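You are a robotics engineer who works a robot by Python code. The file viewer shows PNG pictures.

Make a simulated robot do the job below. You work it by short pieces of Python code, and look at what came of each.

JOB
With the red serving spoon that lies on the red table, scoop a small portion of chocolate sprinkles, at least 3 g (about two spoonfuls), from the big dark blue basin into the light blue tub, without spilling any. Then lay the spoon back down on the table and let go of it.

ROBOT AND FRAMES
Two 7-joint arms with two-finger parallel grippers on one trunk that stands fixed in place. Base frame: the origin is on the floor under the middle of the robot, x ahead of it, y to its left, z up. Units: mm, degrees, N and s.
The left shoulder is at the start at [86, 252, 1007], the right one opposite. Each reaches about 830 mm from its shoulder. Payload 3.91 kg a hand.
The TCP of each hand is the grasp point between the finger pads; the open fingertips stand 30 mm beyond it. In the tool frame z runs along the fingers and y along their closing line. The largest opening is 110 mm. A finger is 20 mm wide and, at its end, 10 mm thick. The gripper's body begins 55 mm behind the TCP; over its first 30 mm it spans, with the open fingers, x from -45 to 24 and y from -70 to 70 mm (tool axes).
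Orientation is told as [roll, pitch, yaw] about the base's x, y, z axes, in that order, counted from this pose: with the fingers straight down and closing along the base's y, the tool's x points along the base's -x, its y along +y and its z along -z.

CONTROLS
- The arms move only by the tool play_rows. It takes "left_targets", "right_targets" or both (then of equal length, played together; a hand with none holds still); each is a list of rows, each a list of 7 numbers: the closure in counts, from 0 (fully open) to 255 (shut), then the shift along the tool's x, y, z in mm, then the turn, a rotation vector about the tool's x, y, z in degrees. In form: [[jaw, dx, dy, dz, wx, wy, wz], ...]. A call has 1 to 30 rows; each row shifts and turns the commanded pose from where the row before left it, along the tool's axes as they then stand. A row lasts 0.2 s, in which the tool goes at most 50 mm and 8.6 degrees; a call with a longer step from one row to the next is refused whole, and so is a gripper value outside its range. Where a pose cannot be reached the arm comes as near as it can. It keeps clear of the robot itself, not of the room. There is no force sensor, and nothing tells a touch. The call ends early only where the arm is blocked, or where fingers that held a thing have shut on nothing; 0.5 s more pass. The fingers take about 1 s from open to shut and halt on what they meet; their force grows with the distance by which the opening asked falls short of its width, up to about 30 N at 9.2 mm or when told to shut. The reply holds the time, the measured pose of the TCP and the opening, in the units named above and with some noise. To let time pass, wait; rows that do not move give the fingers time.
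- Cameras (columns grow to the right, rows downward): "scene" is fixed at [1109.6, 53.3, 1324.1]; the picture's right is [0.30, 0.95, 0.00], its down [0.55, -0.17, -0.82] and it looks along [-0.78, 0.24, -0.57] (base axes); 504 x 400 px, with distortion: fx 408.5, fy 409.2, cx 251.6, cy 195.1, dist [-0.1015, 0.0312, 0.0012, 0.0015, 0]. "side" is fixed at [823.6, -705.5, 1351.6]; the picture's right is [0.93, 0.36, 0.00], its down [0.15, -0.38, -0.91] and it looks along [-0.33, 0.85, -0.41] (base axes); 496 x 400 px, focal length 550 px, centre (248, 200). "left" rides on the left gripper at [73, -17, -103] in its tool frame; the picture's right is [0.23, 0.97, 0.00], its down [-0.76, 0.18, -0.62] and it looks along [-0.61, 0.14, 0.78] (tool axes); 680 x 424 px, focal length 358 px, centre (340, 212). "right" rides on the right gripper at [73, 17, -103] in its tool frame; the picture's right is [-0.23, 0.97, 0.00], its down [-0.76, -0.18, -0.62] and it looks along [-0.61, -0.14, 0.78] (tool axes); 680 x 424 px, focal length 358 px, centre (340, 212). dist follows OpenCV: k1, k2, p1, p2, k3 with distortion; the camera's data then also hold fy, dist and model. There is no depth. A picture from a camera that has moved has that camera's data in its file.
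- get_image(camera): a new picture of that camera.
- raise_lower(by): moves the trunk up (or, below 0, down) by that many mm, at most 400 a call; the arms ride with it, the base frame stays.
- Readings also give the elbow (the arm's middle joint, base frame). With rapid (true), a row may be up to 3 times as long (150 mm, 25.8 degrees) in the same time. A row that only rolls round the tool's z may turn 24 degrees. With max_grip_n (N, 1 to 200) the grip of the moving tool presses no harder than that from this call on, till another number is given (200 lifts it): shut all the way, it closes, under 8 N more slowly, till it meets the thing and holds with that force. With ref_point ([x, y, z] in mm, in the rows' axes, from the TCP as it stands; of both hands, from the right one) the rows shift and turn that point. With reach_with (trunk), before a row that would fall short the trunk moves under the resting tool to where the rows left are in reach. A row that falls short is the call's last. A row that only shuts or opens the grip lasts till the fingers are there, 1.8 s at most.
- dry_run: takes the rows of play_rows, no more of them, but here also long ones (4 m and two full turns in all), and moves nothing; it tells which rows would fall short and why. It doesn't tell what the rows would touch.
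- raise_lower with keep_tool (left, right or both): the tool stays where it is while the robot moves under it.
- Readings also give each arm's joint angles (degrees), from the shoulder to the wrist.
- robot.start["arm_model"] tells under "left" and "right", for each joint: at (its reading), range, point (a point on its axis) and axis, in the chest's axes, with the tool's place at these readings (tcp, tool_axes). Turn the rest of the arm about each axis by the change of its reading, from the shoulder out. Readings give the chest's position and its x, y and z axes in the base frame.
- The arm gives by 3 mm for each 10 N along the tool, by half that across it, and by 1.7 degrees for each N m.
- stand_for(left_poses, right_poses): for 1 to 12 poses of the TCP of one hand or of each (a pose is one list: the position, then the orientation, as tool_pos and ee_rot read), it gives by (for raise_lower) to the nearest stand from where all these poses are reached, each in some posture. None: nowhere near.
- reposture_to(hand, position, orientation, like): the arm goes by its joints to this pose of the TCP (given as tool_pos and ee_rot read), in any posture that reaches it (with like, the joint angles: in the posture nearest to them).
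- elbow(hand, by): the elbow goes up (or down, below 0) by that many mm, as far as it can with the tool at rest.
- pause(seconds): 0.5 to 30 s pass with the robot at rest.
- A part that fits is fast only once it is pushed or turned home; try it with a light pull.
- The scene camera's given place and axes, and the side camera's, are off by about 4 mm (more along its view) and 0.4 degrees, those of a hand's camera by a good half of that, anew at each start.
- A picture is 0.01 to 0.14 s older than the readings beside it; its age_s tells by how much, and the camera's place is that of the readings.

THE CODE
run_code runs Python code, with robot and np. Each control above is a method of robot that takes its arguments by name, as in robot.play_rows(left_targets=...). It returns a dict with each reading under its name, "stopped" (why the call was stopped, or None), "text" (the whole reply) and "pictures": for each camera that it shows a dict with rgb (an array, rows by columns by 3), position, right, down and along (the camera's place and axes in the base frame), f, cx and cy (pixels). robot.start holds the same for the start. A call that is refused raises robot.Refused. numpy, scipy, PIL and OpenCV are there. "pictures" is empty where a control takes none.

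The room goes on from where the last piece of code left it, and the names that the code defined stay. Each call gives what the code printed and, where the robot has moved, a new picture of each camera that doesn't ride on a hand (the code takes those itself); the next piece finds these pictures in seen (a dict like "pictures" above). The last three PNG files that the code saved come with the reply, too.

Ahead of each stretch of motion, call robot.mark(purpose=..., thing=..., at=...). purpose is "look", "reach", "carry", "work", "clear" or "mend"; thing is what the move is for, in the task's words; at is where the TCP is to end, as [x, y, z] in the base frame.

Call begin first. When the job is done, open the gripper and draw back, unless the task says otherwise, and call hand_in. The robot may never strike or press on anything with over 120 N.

Request:
begin()

```text
The code runs in /workdir/runs/start0.
time_s: 0.0
left_tool_pos: [402.6, 443.6, 1079.4]
left_ee_rot: [-0.1, 0.0, 0.0]
left_opening: 110.3
left_joint angles: [29.0, 115.9, 32.5, 101.4, 121.7, -107.1, 25.3]
left_elbow: [131.7, 544.2, 1161.1]
right_tool_pos: [429.0, 53.4, 1020.2]
right_ee_rot: [0.0, 0.1, 0.0]
right_opening: 110.1
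right_joint angles: [134.8, 0.0, -64.7, 88.4, 99.7, -115.2, 92.7]
right_elbow: [411.7, -224.7, 1070.4]
trunk travel left (down, up): [-266.0, 248.0]
chest position: [70.1, -1.3, 1019.0]
chest axes: [[0.8155, 0.0, -0.5788], [0.0, 1.0, 0.0], [0.5788, 0.0, 0.8155]]
at 0 s; pictures: scene, side
```

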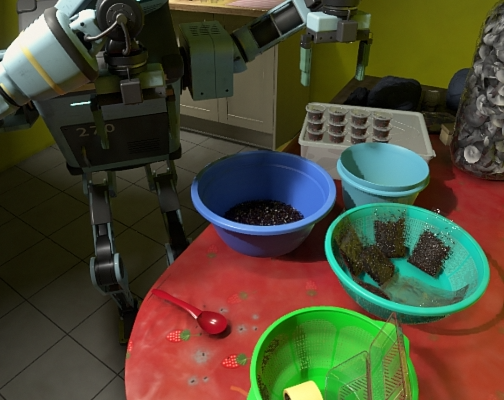

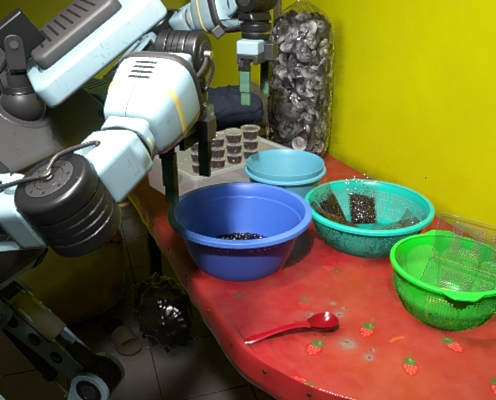

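```python
from PIL import Image
import cv2, json
print(robot.start.keys())
print(robot.start['text'])
print(robot.start['arm_model'])
P={}
for c in ['scene','side','left','right']:
    r=robot.get_image(camera=c)
    p=r['pictures'][c]; P[c]=p
    print(c,{k:v for k,v in p.items() if k!='rgb'})
    Image.fromarray(p['rgb']).save(f'{c}0.png')
Image.fromarray(P['scene']['rgb']).resize((1512,1200),Image.LANCZOS).save('scene_big.png')
Image.fromarray(P['side']['rgb']).resize((1488,1200),Image.LANCZOS).save('side_big.png')
Image.fromarray(np.vstack([P['left']['rgb'],P['right']['rgb']])).resize((1360,1696),Image.LANCZOS).save('hands.png')
```

```text
dict_keys(['stopped', 'text', 'time_s', 'left_tool_pos', 'left_ee_rot', 'left_opening', 'left_joint angles', 'left_elbow', 'right_tool_pos', 'right_ee_rot', 'right_opening', 'right_joint angles', 'right_elbow', 'trunk travel left (down, up)', 'chest position', 'chest axes', 'pictures', 'arm_model'])
time_s: 0.0
left_tool_pos: [402.6, 443.6, 1079.4]
left_ee_rot: [-0.1, 0.0, 0.0]
left_opening: 110.3
left_joint angles: [29.0, 115.9, 32.5, 101.4, 121.7, -107.1, 25.3]
left_elbow: [131.7, 544.2, 1161.1]
right_tool_pos: [429.0, 53.4, 1020.2]
right_ee_rot: [0.0, 0.1, 0.0]
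right_opening: 110.1
right_joint angles: [134.8, 0.0, -64.7, 88.4, 99.7, -115.2, 92.7]
right_elbow: [411.7, -224.7, 1070.4]
trunk travel left (down, up): [-266.0, 248.0]
chest position: [70.1, -1.3, 1019.0]
chest axes: [[0.8155, 0.0, -0.5788], [0.0, 1.0, 0.0], [0.5788, 0.0, 0.8155]]
{'left': {'at': [29.01, 115.95, 32.54, 101.41, 121.72, -107.07, 25.33], 'range': [[-66.0, 170.0], [-23.0, 147.0], [-147.0, 147.0], [2.0, 144.0], [-164.0, 164.0], [-115.0, 115.0], [-172.0, 172.0]], 'point': [[20.0, 182.0, 0.0], [20.0, 252.0, 0.0], [-1.2, 341.8, 38.2], [-35.5, 544.2, 152.3], [13.7, 529.1, 241.2], [125.4, 443.7, 395.7], [157.3, 443.8, 350.9]], 'axis': [[0.0, -1.0, 0.0], [0.8745, 0.0, 0.485], [0.2122, -0.8992, -0.3826], [0.8381, 0.3689, -0.402], [-0.5347, 0.4085, -0.7398], [-0.3482, -0.9041, -0.2477], [-0.5791, -0.0003, 0.8152]], 'slides': [False, False, False, False, False, False, False], 'tcp': [235.5, 443.8, 240.8], 'tool_axes': [[-0.8152, -0.0007, -0.5791], [-0.0007, 1.0, -0.0002], [0.5791, 0.0003, -0.8152]]}, 'right': {'at': [134.78, -0.04, -64.74, 88.42, 99.66, -115.16, 92.74], 'range': [[-66.0, 170.0], [-23.0, 147.0], [-147.0, 147.0], [2.0, 144.0], [-164.0, 164.0], [-115.0, 115.0], [-172.0, 172.0]], 'point': [[20.0, -182.0, 0.0], [20.0, -252.0, 0.0], [90.9, -251.9, 70.3], [247.2, -224.6, 243.5], [241.1, -136.5, 296.0], [182.3, 52.4, 363.2], [214.1, 52.4, 318.4]], 'axis': [[0.0, -1.0, 0.0], [0.7044, 0.0, -0.7098], [0.7098, 0.0007, 0.7044], [-0.6368, -0.4267, 0.6422], [-0.2813, 0.9041, 0.3218], [0.8146, 0.0477, 0.5781], [0.5788, 0.0, -0.8155]], 'slides': [False, False, False, False, False, False, False], 'tcp': [292.3, 52.4, 208.3], 'tool_axes': [[-0.8155, 0.0, -0.5788], [0.0, 1.0, 0.0], [0.5788, 0.0, -0.8155]]}}
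scene {'position': array([1109.6,   53.3, 1324.1]), 'right': array([0.2983, 0.9545, 0.    ]), 'down': array([ 0.5468, -0.1709, -0.8196]), 'along': array([-0.7823,  0.2445, -0.5729]), 'f': 408.5, 'cx': 251.6, 'cy': 195.1, 'fy': 409.2, 'dist': array([-0.1015,  0.0312,  0.0012,  0.0015,  0.    ]), 'model': 'radial', 'age_s': 0.093}
side {'position': array([ 823.6, -705.5, 1351.6]), 'right': array([0.9327, 0.3608, 0.    ]), 'down': array([ 0.1486, -0.3843, -0.9112]), 'along': array([-0.3287,  0.8498, -0.412 ]), 'f': 549.5, 'cx': 248.0, 'cy': 200.0, 'age_s': 0.106}
left {'position': array([ 327.7,  427. , 1182.8]), 'right': array([-2.264e-01,  9.741e-01,  6.000e-04]), 'down': array([0.7609, 0.1765, 0.6244]), 'along': array([ 0.6081,  0.1418, -0.7811]), 'f': 358.3, 'cx': 340.0, 'cy': 212.0, 'age_s': 0.04}
right {'position': array([ 355.8,   68.4, 1122.1]), 'right': array([2.274e-01, 9.738e-01, 3.000e-04]), 'down': array([ 0.7624, -0.1782,  0.6221]), 'along': array([ 0.6058, -0.1412, -0.783 ]), 'f': 358.3, 'cx': 340.0, 'cy': 212.0, 'age_s': 0.031}
at 0 s; pictures: scene_big.png, side_big.png, hands.png
```

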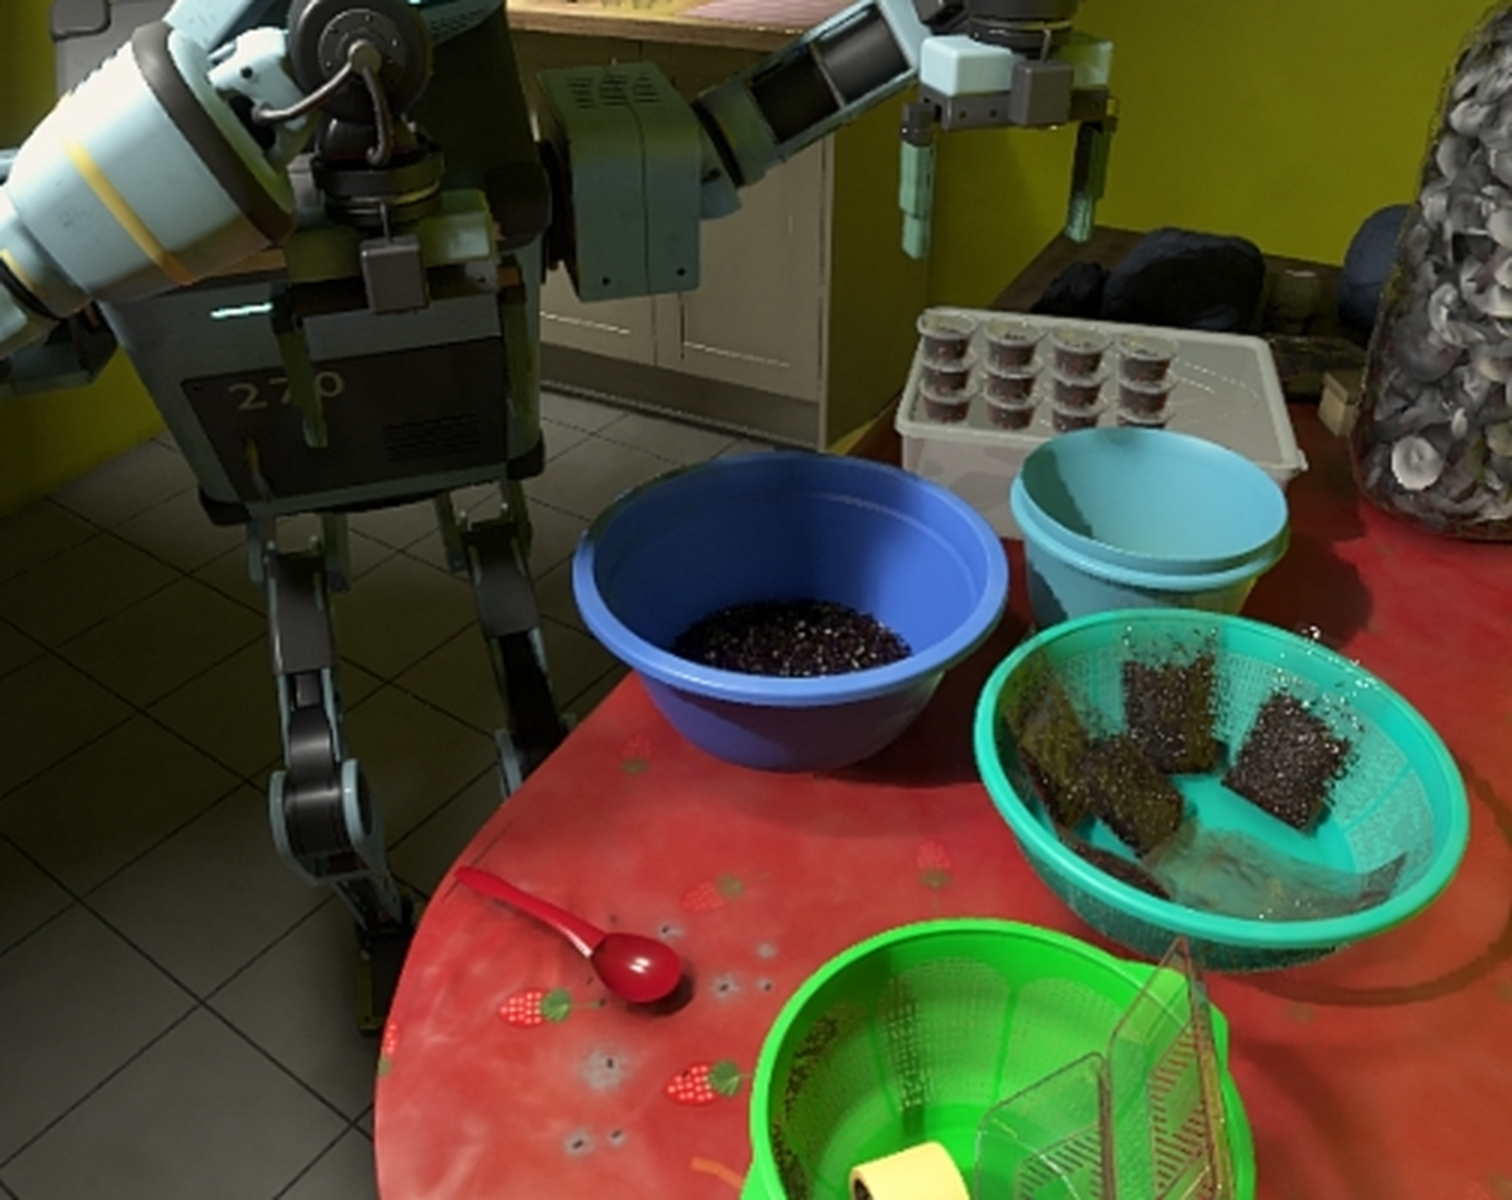

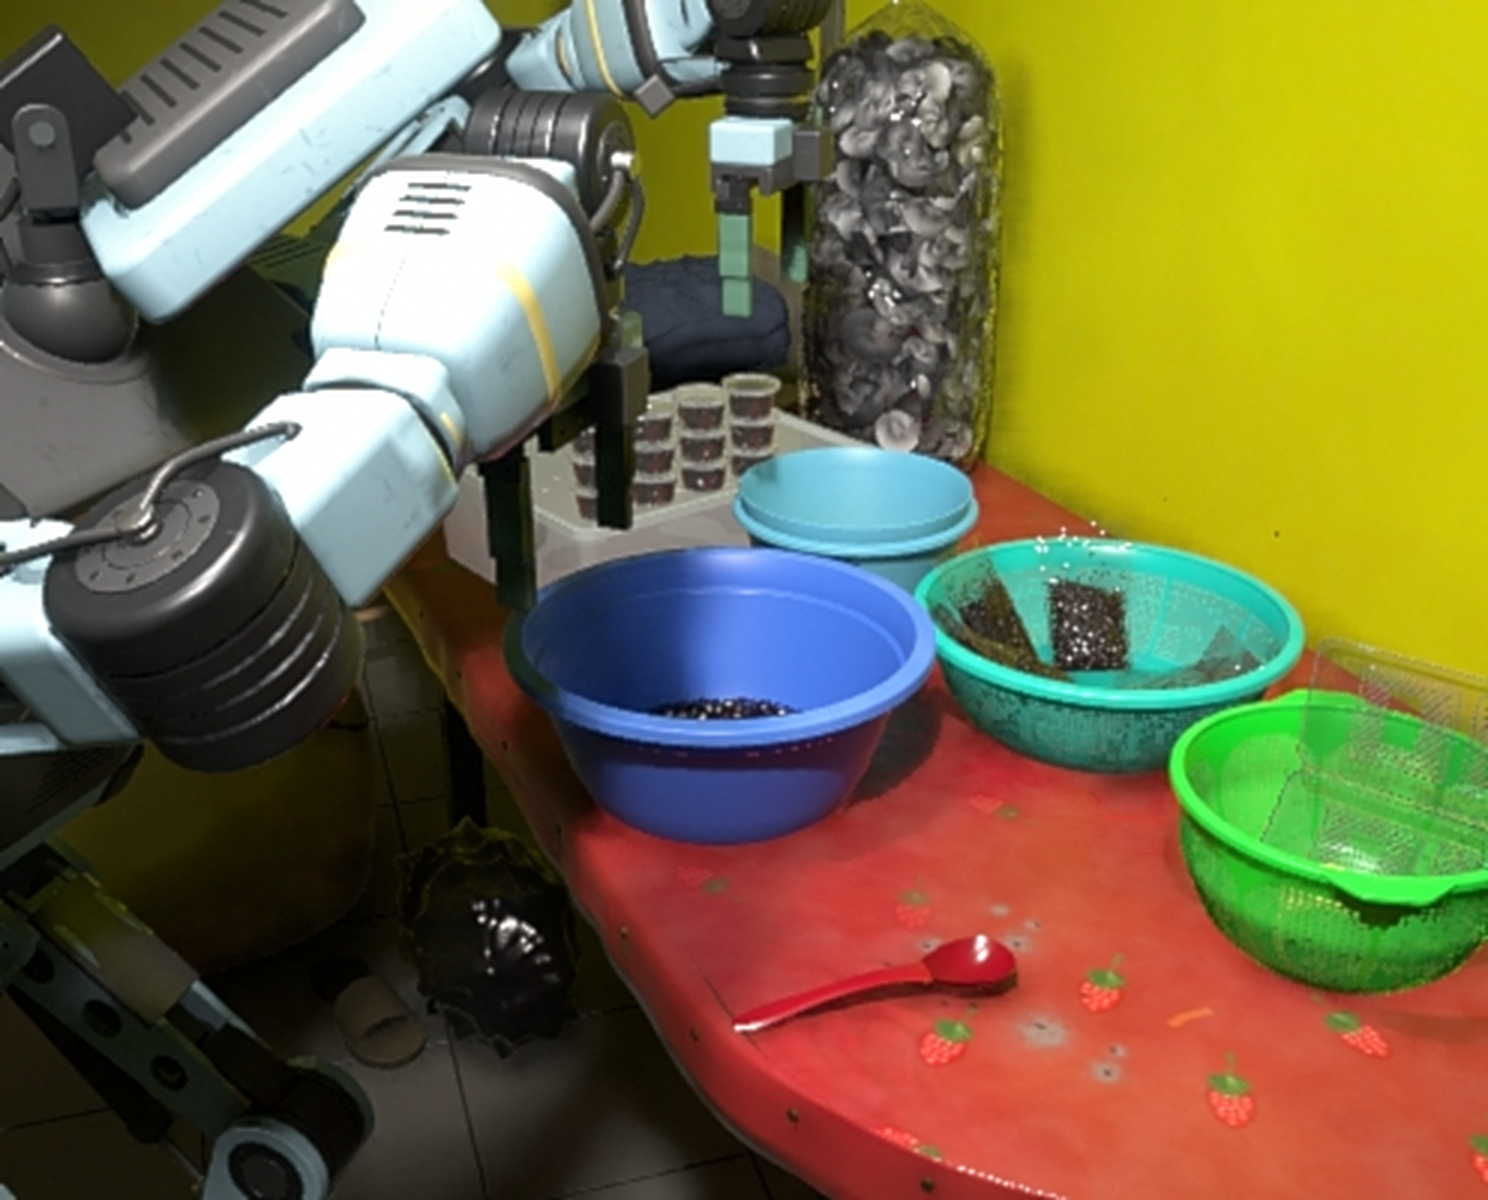

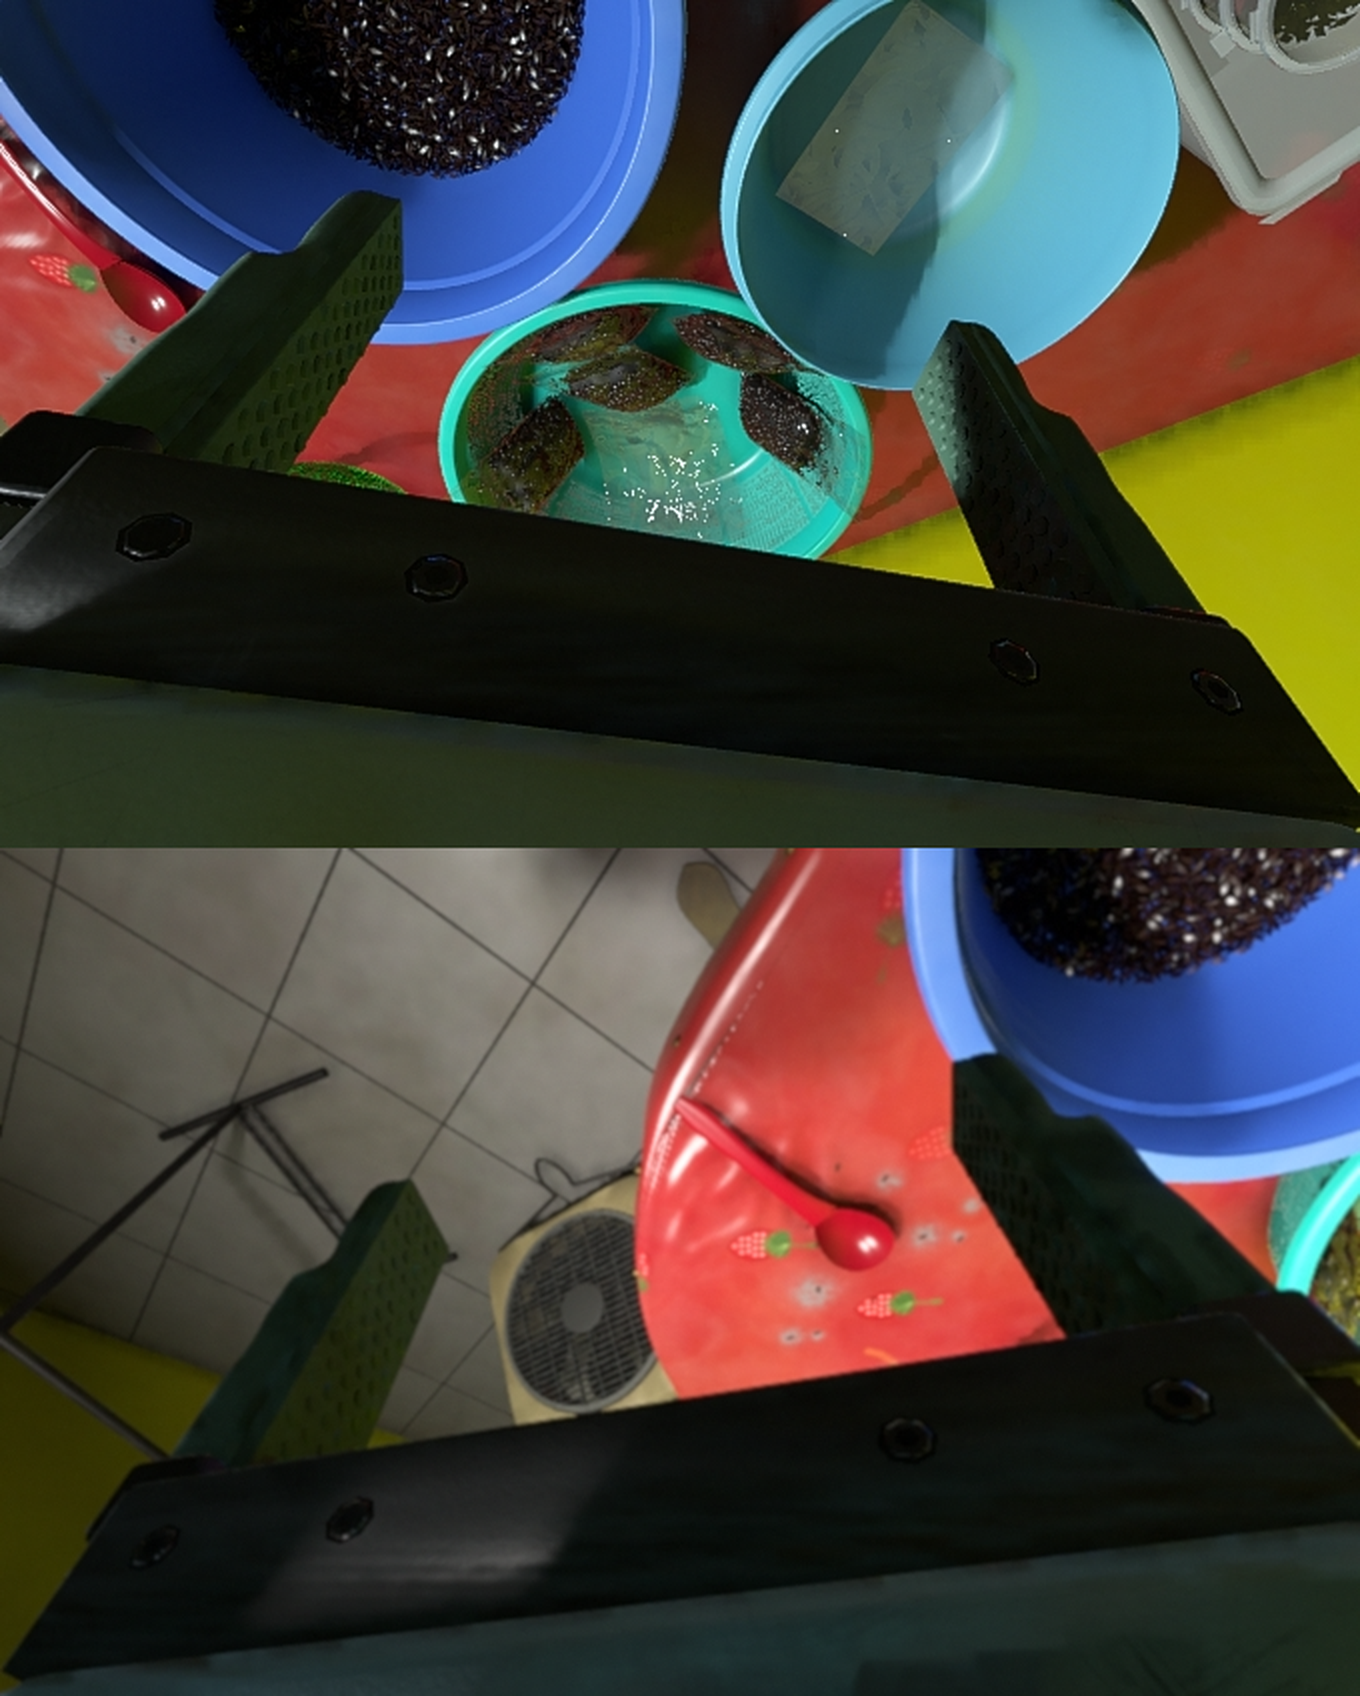

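```python
from scipy.spatial.transform import Rotation as Rot
from scipy.optimize import least_squares
from PIL import ImageDraw
def camK(p):
    return np.array([[p['f'],0,p['cx']],[0,p.get('fy',p['f']),p['cy']],[0,0,1.]])
def camR(p):
    R=np.array([p['right'],p['down'],p['along']],float)
    u,s,vt=np.linalg.svd(R); return u@vt
def proj(p,X):
    X=np.atleast_2d(np.array(X,float))
    Xc=(X-p['position'])@camR(p).T
    d=np.array(p.get('dist',np.zeros(5)),float)
    uv,_=cv2.projectPoints(Xc.reshape(-1,1,3),np.zeros(3),np.zeros(3),camK(p),d)
    return uv.reshape(-1,2)
def ray(p,uv):
    d=np.array(p.get('dist',np.zeros(5)),float)
    n=cv2.undistortPoints(np.array(uv,float).reshape(-1,1,2),camK(p),d).reshape(-1,2)
    v=np.c_[n,np.ones(len(n))]@camR(p)
    v/=np.linalg.norm(v,axis=1)[:,None]
    return v
def tri(obs):
    A=np.zeros((3,3));b=np.zeros(3)
    for p,uv in obs:
        v=ray(p,uv)[0];M=np.eye(3)-np.outer(v,v);A+=M;b+=M@p['position']
    X=np.linalg.solve(A,b)
    return X,[np.round(proj(p,X)[0]-np.array(uv),1) for p,uv in obs]
def onz(p,uv,z):
    v=ray(p,uv); t=(z-p['position'][2])/v[:,2]
    return p['position']+v*t[:,None]
def crop(p,box,s,name=None,pts=None,grid=10,gain=1.0,lines=None):
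    x0,y0,x1,y1=box
    a=np.clip(255*(p['rgb'].astype(float)/255)**(1/gain),0,255).astype(np.uint8)
    im=Image.fromarray(a).crop(box).resize(((x1-x0)*s,(y1-y0)*s),Image.BICUBIC)
    d=ImageDraw.Draw(im)
    if grid:
        for x in range((x0//grid+1)*grid,x1,grid):
            d.line([((x-x0+.5)*s,0),((x-x0+.5)*s,8)],fill='white'); d.text(((x-x0+.5)*s-8,10),str(x),fill='white')
        for y in range((y0//grid+1)*grid,y1,grid):
            d.line([(0,(y-y0+.5)*s),(8,(y-y0+.5)*s)],fill='white'); d.text((10,(y-y0+.5)*s-5),str(y),fill='white')
    if pts is not None:
        for u,v in pts:
            x=(u-x0+.5)*s;y=(v-y0+.5)*s
            d.ellipse([x-2,y-2,x+2,y+2],outline='yellow')
    if lines is not None:
        for L in lines:
            d.line([((u-x0+.5)*s,(v-y0+.5)*s) for u,v in L],fill='yellow')
    if name: im.save(name)
    return im
def avgpic(c,n=6):
    ps=[robot.get_image(camera=c)['pictures'][c] for i in range(n)]
    p=dict(ps[0]); p['rgb']=np.mean([q['rgb'] for q in ps],0).round().astype(np.uint8)
    for k in ['position','right','down','along']:
        p[k]=np.mean([q[k] for q in ps],0)
    return p
P={c:avgpic(c) for c in ['scene','side','left','right']}
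crop(P['scene'],(140,275,250,355),11,'a.png')
crop(P['side'],(235,295,355,365),10,'b.png')
crop(P['right'],(320,110,470,230),8,'c.png')
```

```text
at 0 s; pictures: a.png, b.png, c.png
```

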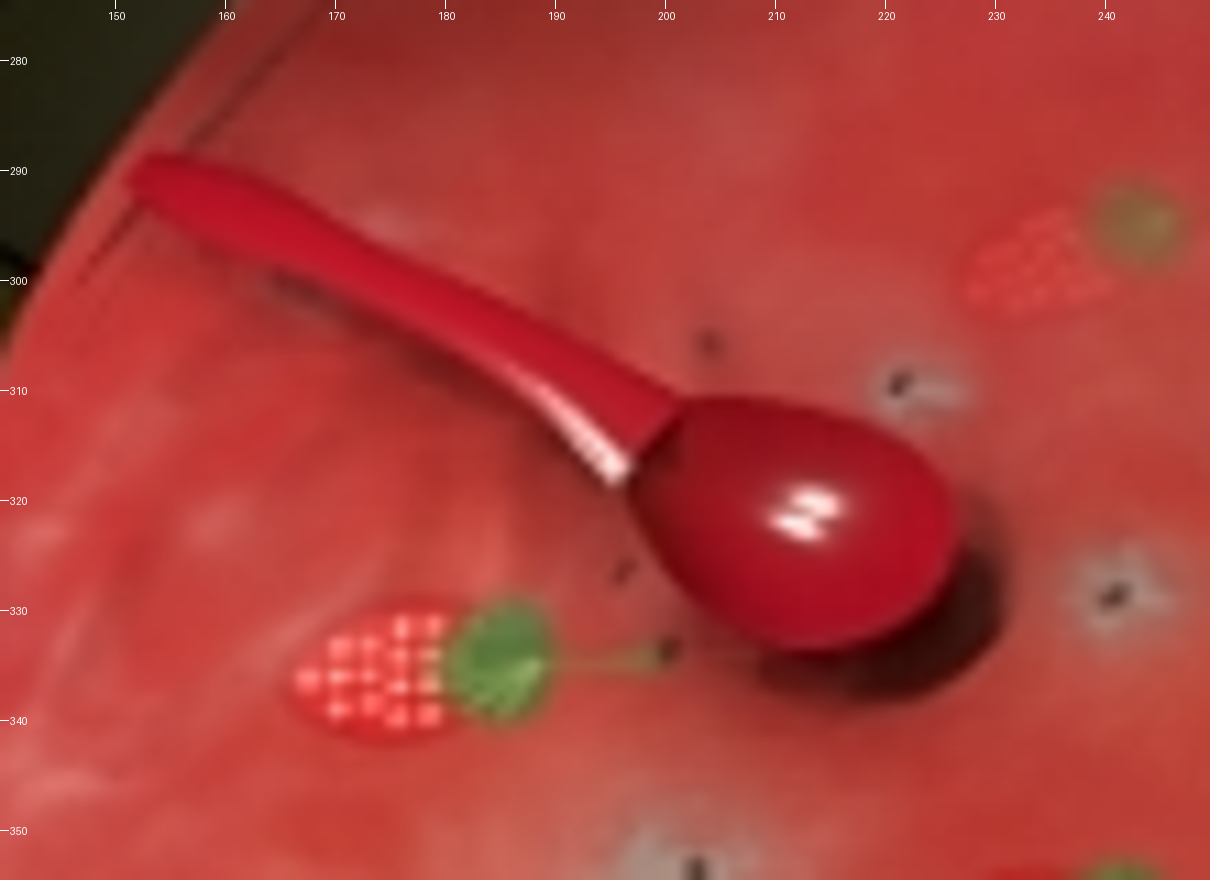

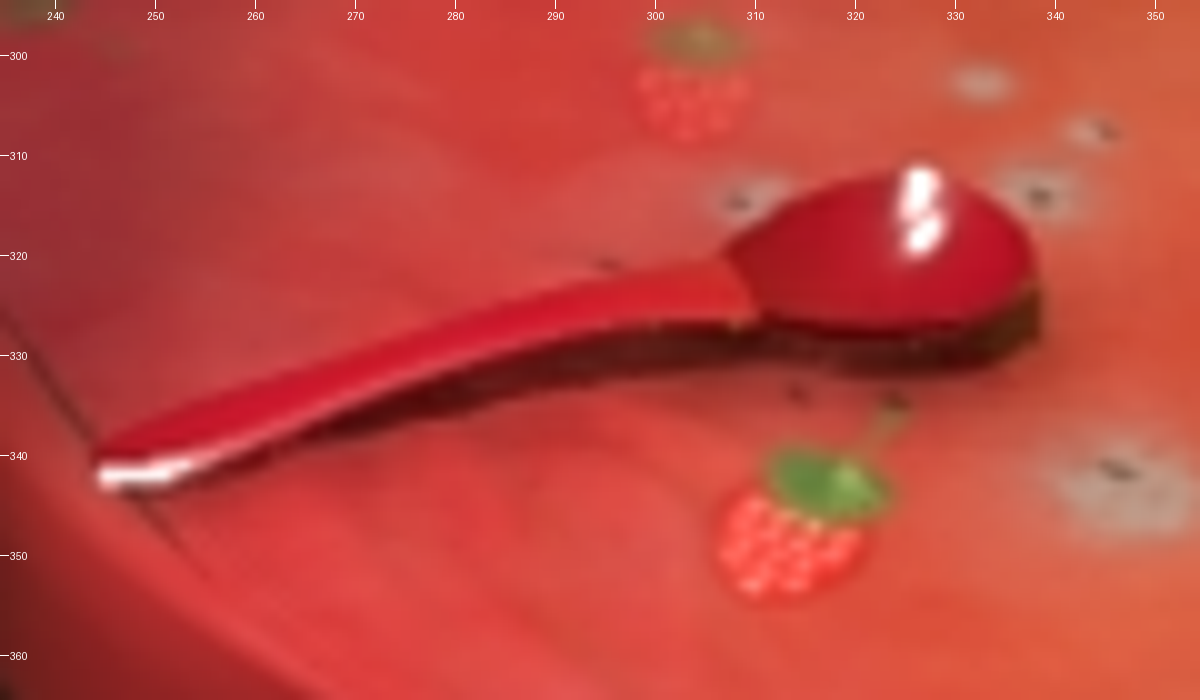

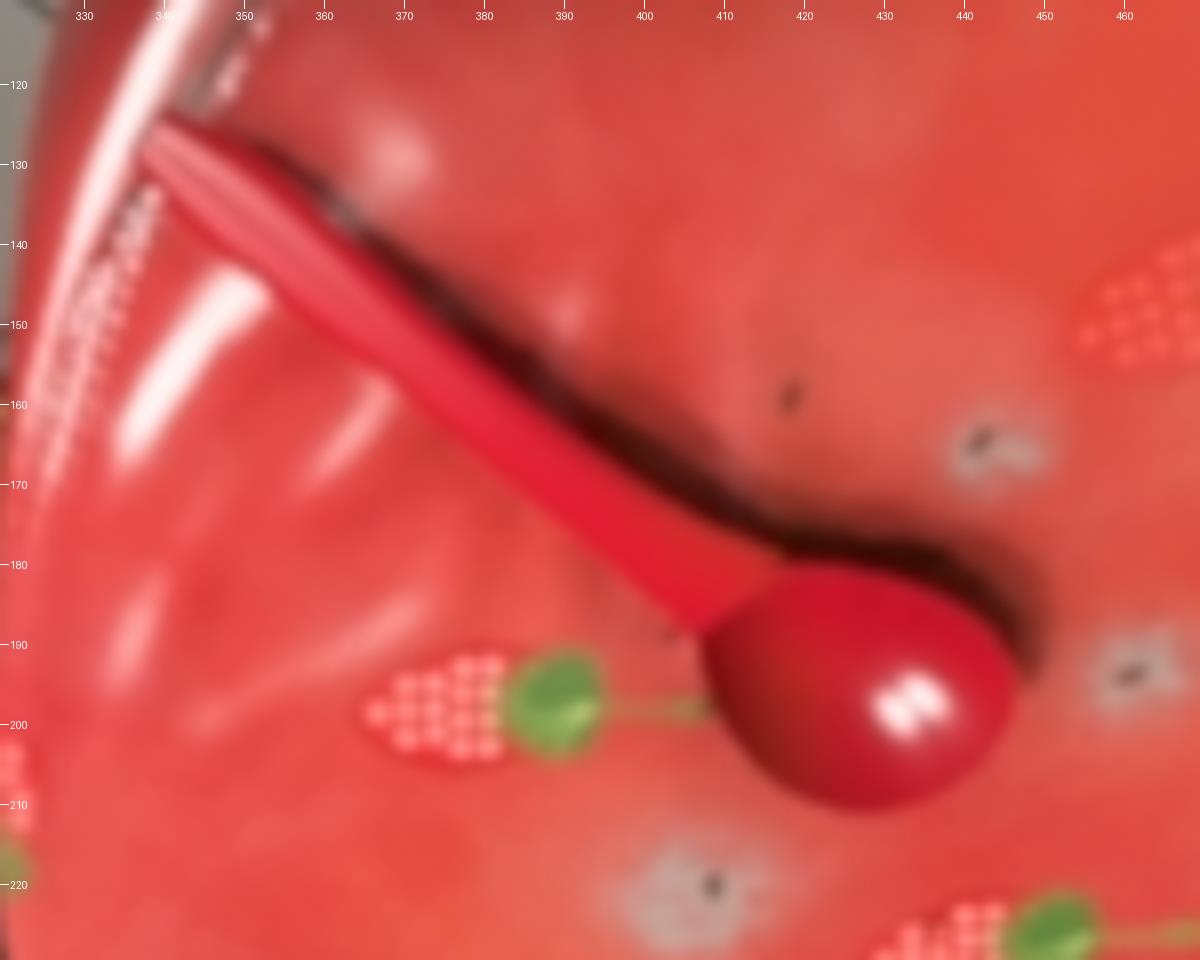

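```python
S,D,Rr,L=P['scene'],P['side'],P['right'],P['left']
pts={
'dot1':[(S,(204,305.7)),(D,(295.2,320.8)),(Rr,(418.3,159))],
'dot2':[(S,(221.2,309.4)),(D,(308.4,314.6)),(Rr,(442,164.5))],
'dot3':[(S,(240.8,328.6)),(D,(338.4,314.1)),(Rr,(460.8,193.8))],
'dot4':[(S,(202.8,353.5)),(D,(346.2,341.4)),(Rr,(408.6,220.2))],
'leaf':[(S,(185,334.7)),(D,(317.2,342.8)),(Rr,(388.6,197.5))],
'h_end':[(S,(151.8,289.8)),(D,(243.8,341.3)),(Rr,(337.6,126.5))],
'neckL':[(S,(201.6,311)),(D,(306.6,320)),(Rr,(417.8,179.8))],
'neckR':[(S,(196,318.6)),(D,(310.3,326.3)),(Rr,(407.3,188.7))],
}
for k,o in pts.items():
    X,e=tri(o);print(k,X.round(1),e, tri(o[:2])[0].round(1))
crop(S,(180,135,345,265),8,'a.png')
crop(D,(160,170,320,290),8,'b.png')
crop(L,(0,0,680,300),2,'c.png',grid=20)
```

```text
dot1 [602.9 115.3 721.3] [array([-1.5,  0.1]), array([ 1. , -0.2]), array([ 1.5, -1.3])] [600.3 118.6 717.7]
dot2 [619.8 144.6 719.7] [array([-1.3,  0.2]), array([ 0.6, -0.1]), array([ 1.5, -0.8])] [617.9 147.5 717. ]
dot3 [672.6 167.1 720.1] [array([-1.4,  0.5]), array([ 0.5, -0.3]), array([ 1.4, -0.8])] [670.8 170.1 717.2]
dot4 [703.   91.9 720.7] [array([-1.5,  0.6]), array([ 0.3, -0.5]), array([ 1.3, -0.7])] [701.6  94.5 717.9]
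leaf [656.2  69.8 720.1] [array([-1.6,  0.3]), array([ 0.5, -0.3]), array([ 1.6, -0.9])] [654.5  72.6 717.1]
h_end [535.3  25.3 721.8] [array([-1.7,  0. ]), array([ 1.3, -0.4]), array([ 1.3, -1.9])] [531.8  28.3 717.6]
neckL [625.5 108.7 734.5] [array([-0.7,  0.2]), array([ 0.6, -0.5]), array([ 0.2, -0.9])] [623.9 110.1 732.3]
neckR [637.1  94.9 732.9] [array([-1.3, -0. ]), array([ 1. , -0.3]), array([ 0.8, -1.3])] [634.8  97.4 729.6]
at 0 s; pictures: a.png, b.png, c.png
```

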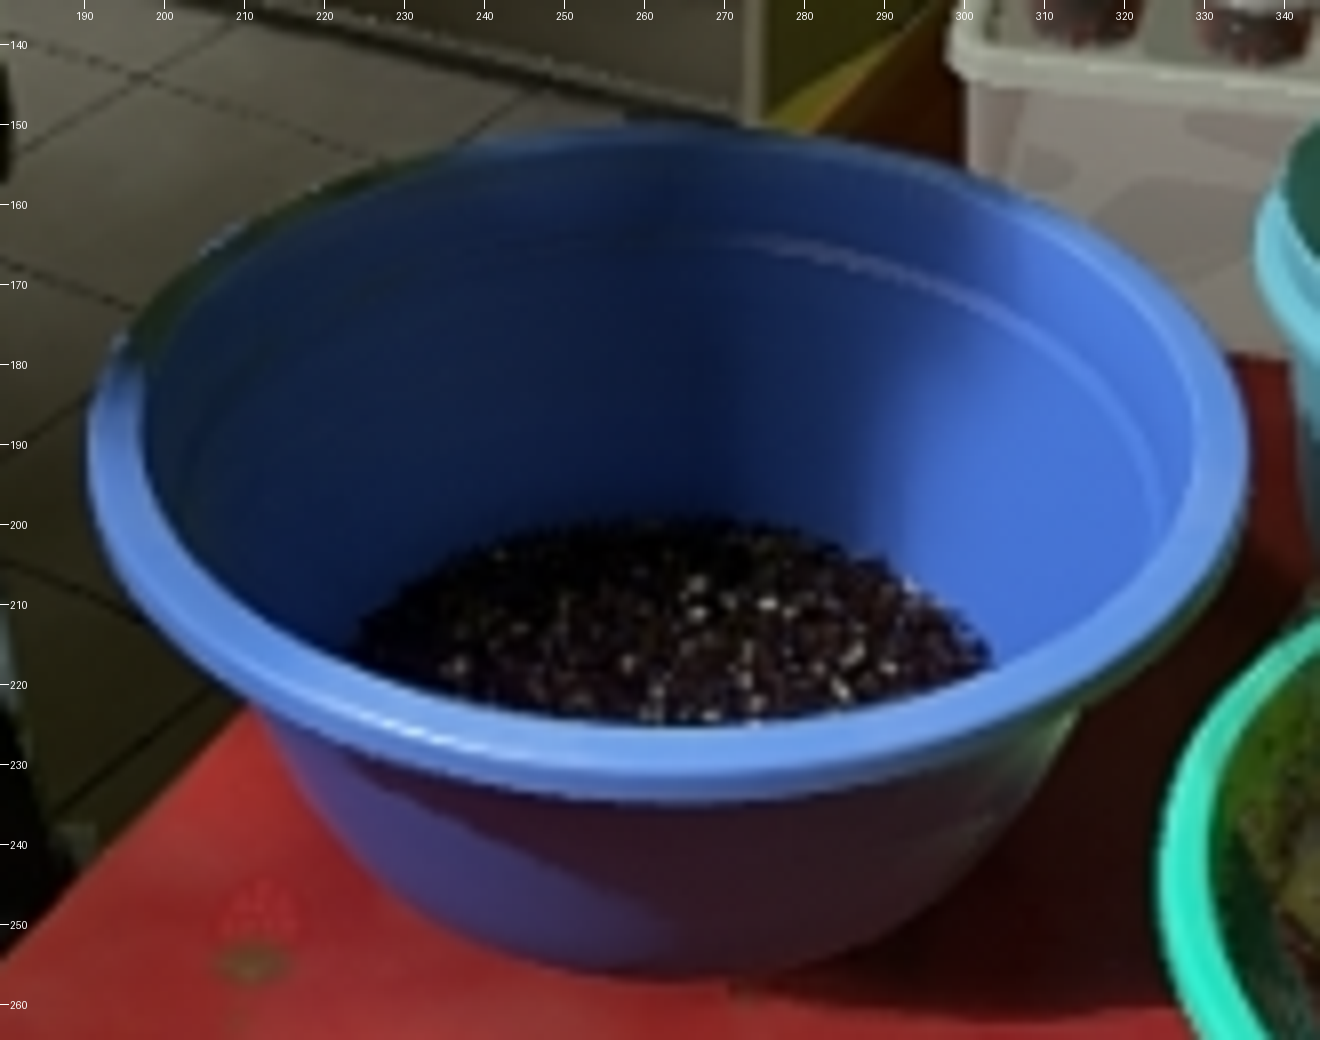

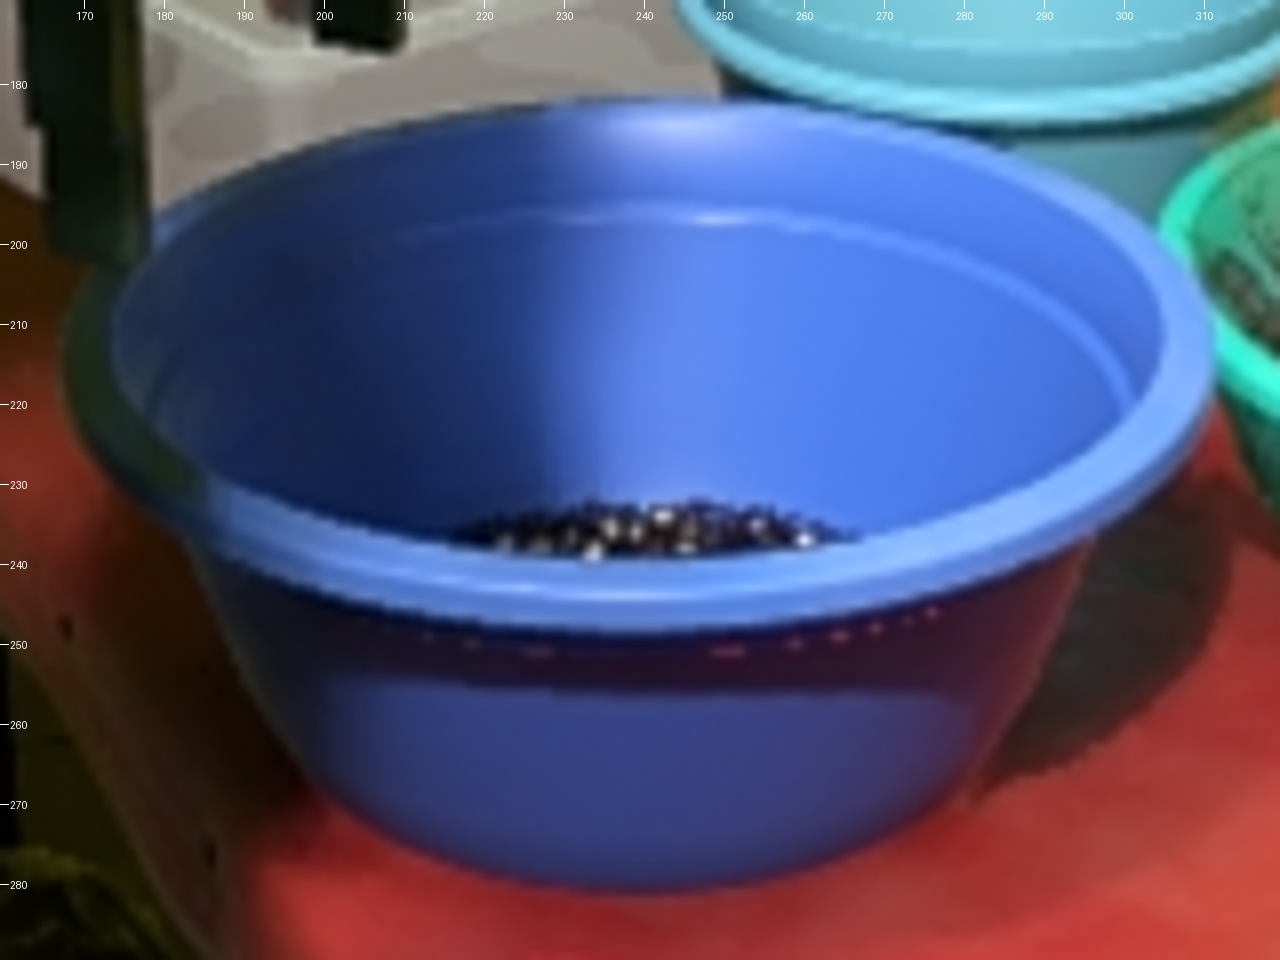

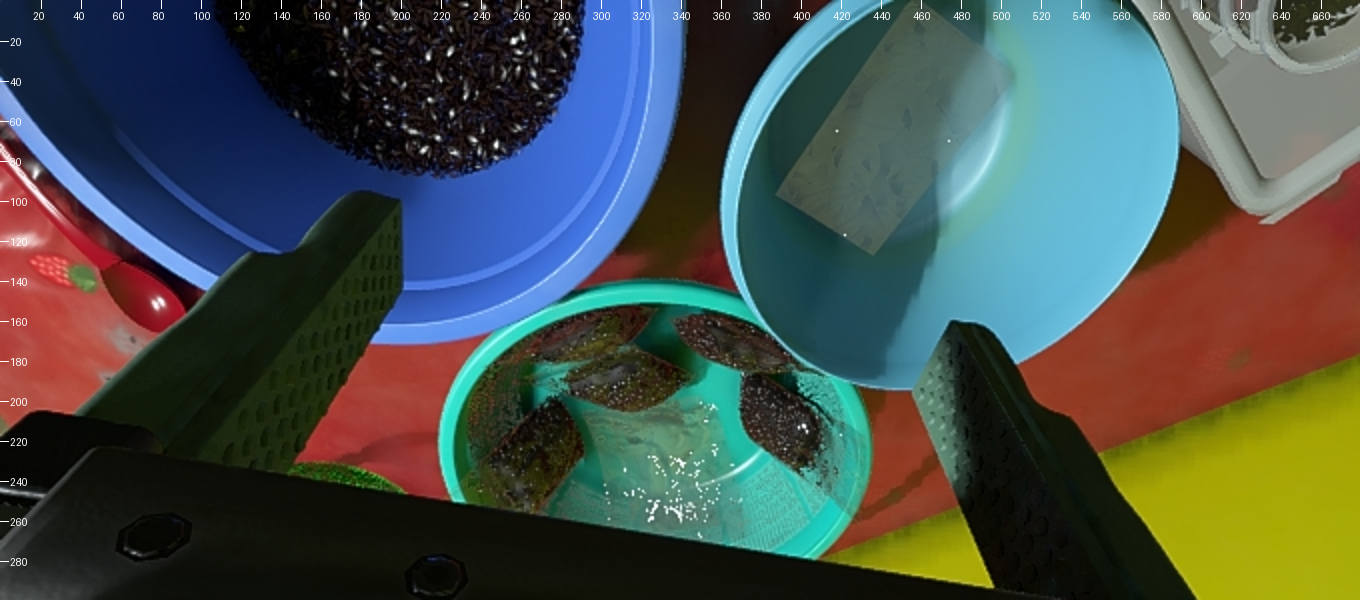

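```python
a=crop(S,(325,130,440,220),8); b=crop(D,(235,140,335,205),8)
im=Image.new('RGB',(920,720+520));im.paste(a,(0,0));im.paste(b,(0,720));im.save('a.png')
crop(L,(350,0,600,210),5,'b.png',grid=10)
crop(Rr,(440,0,680,180),5,'c.png',grid=10)
```

```text
at 0 s; pictures: a.png, b.png, c.png
```

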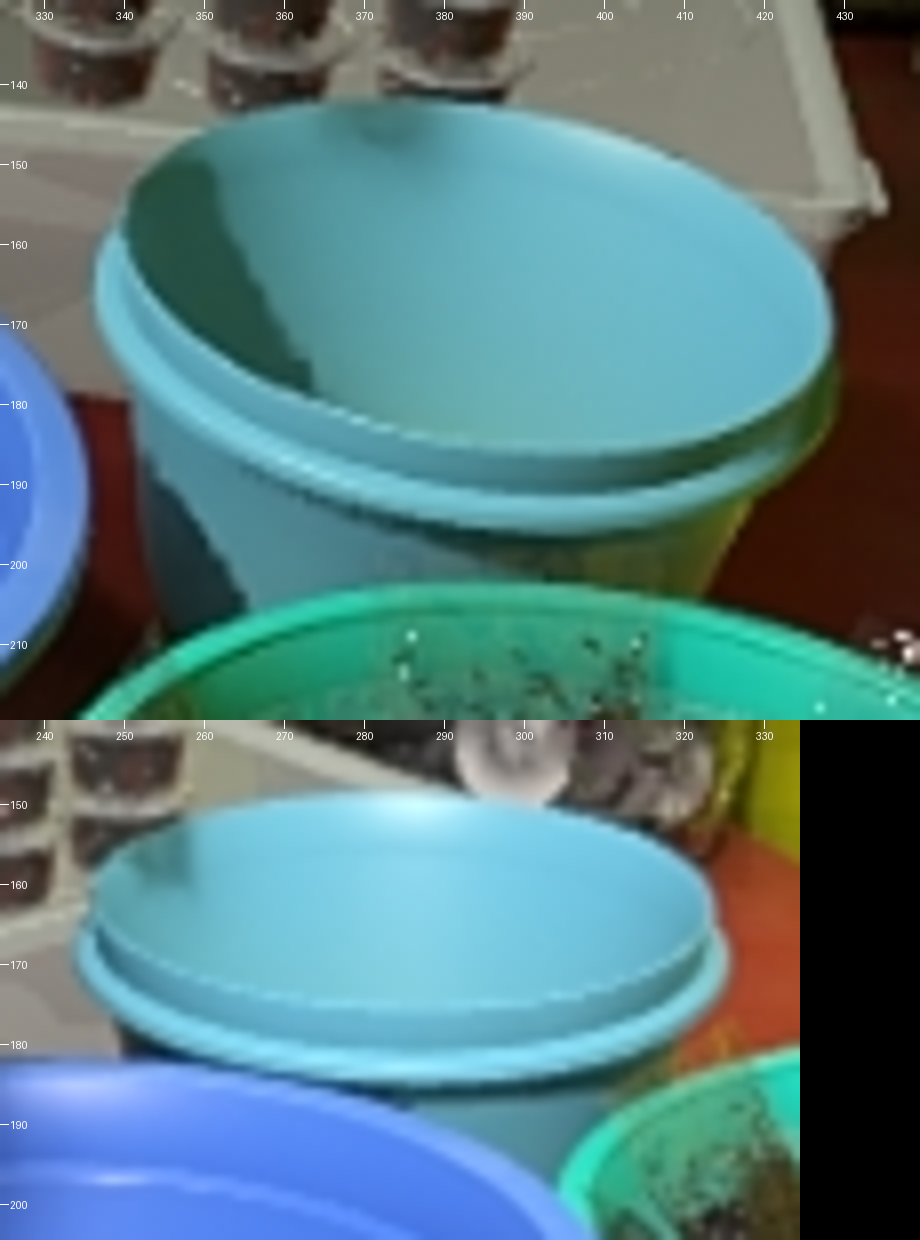

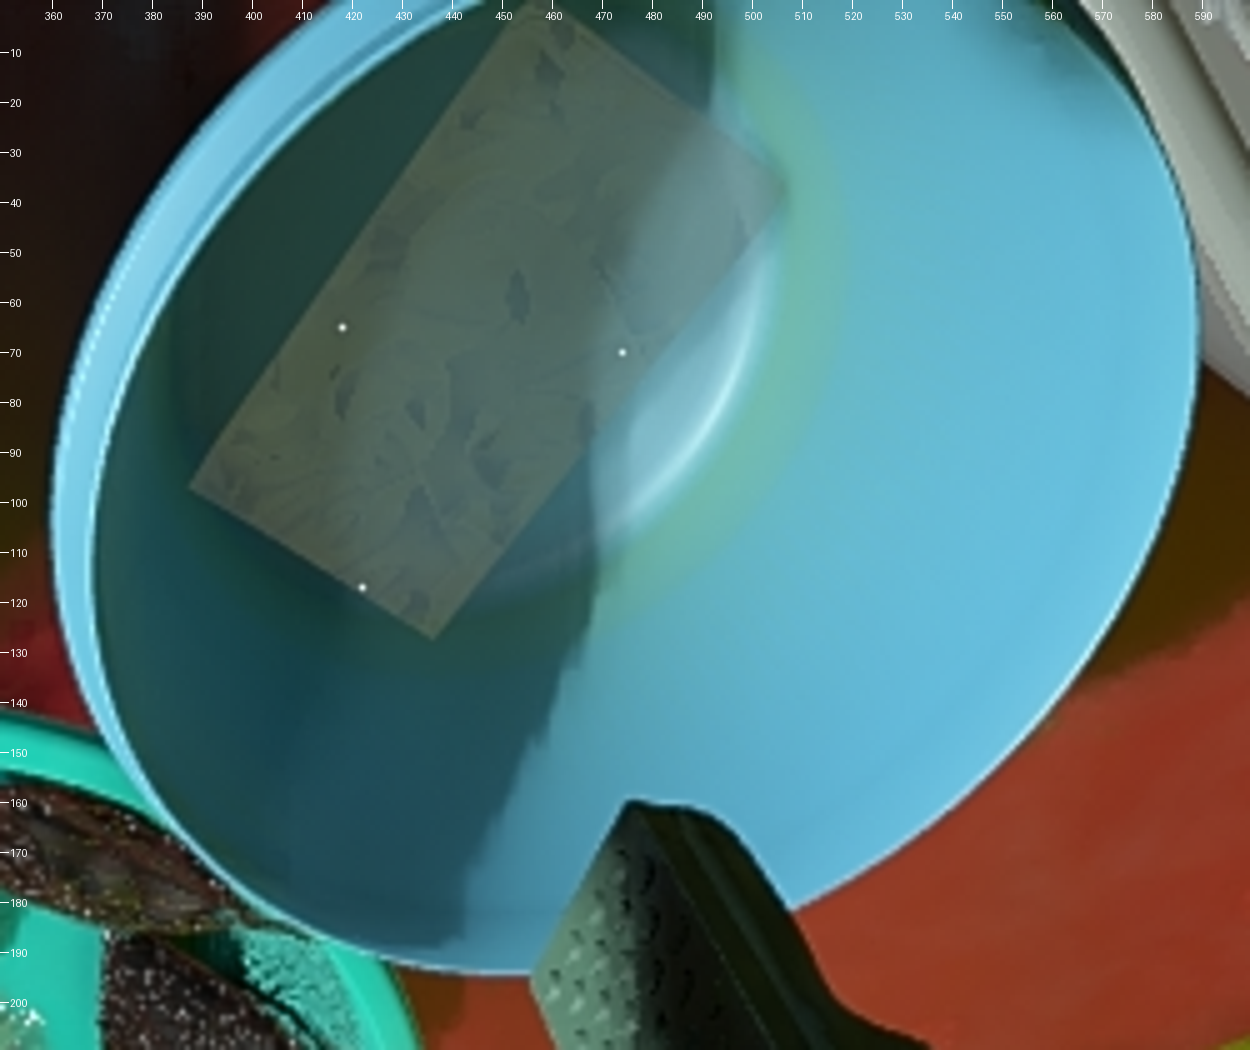

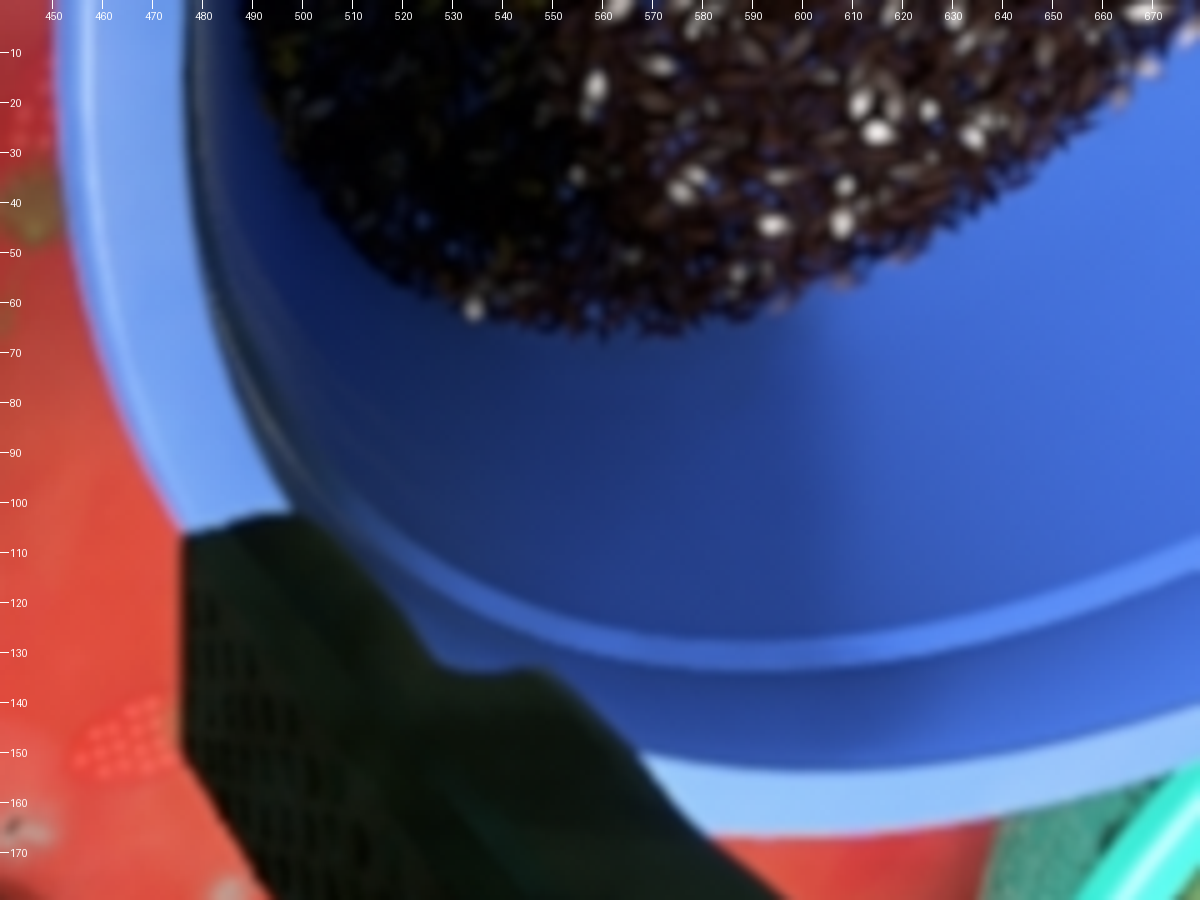

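```python
crop(L,(0,0,350,190),4,'a.png',grid=10)
crop(L,(0,60,110,190),8,'b.png',grid=10)
crop(L,(100,0,300,100),7,'c.png',grid=10,gain=1.8)
```

```text
at 0 s; pictures: a.png, b.png, c.png
```

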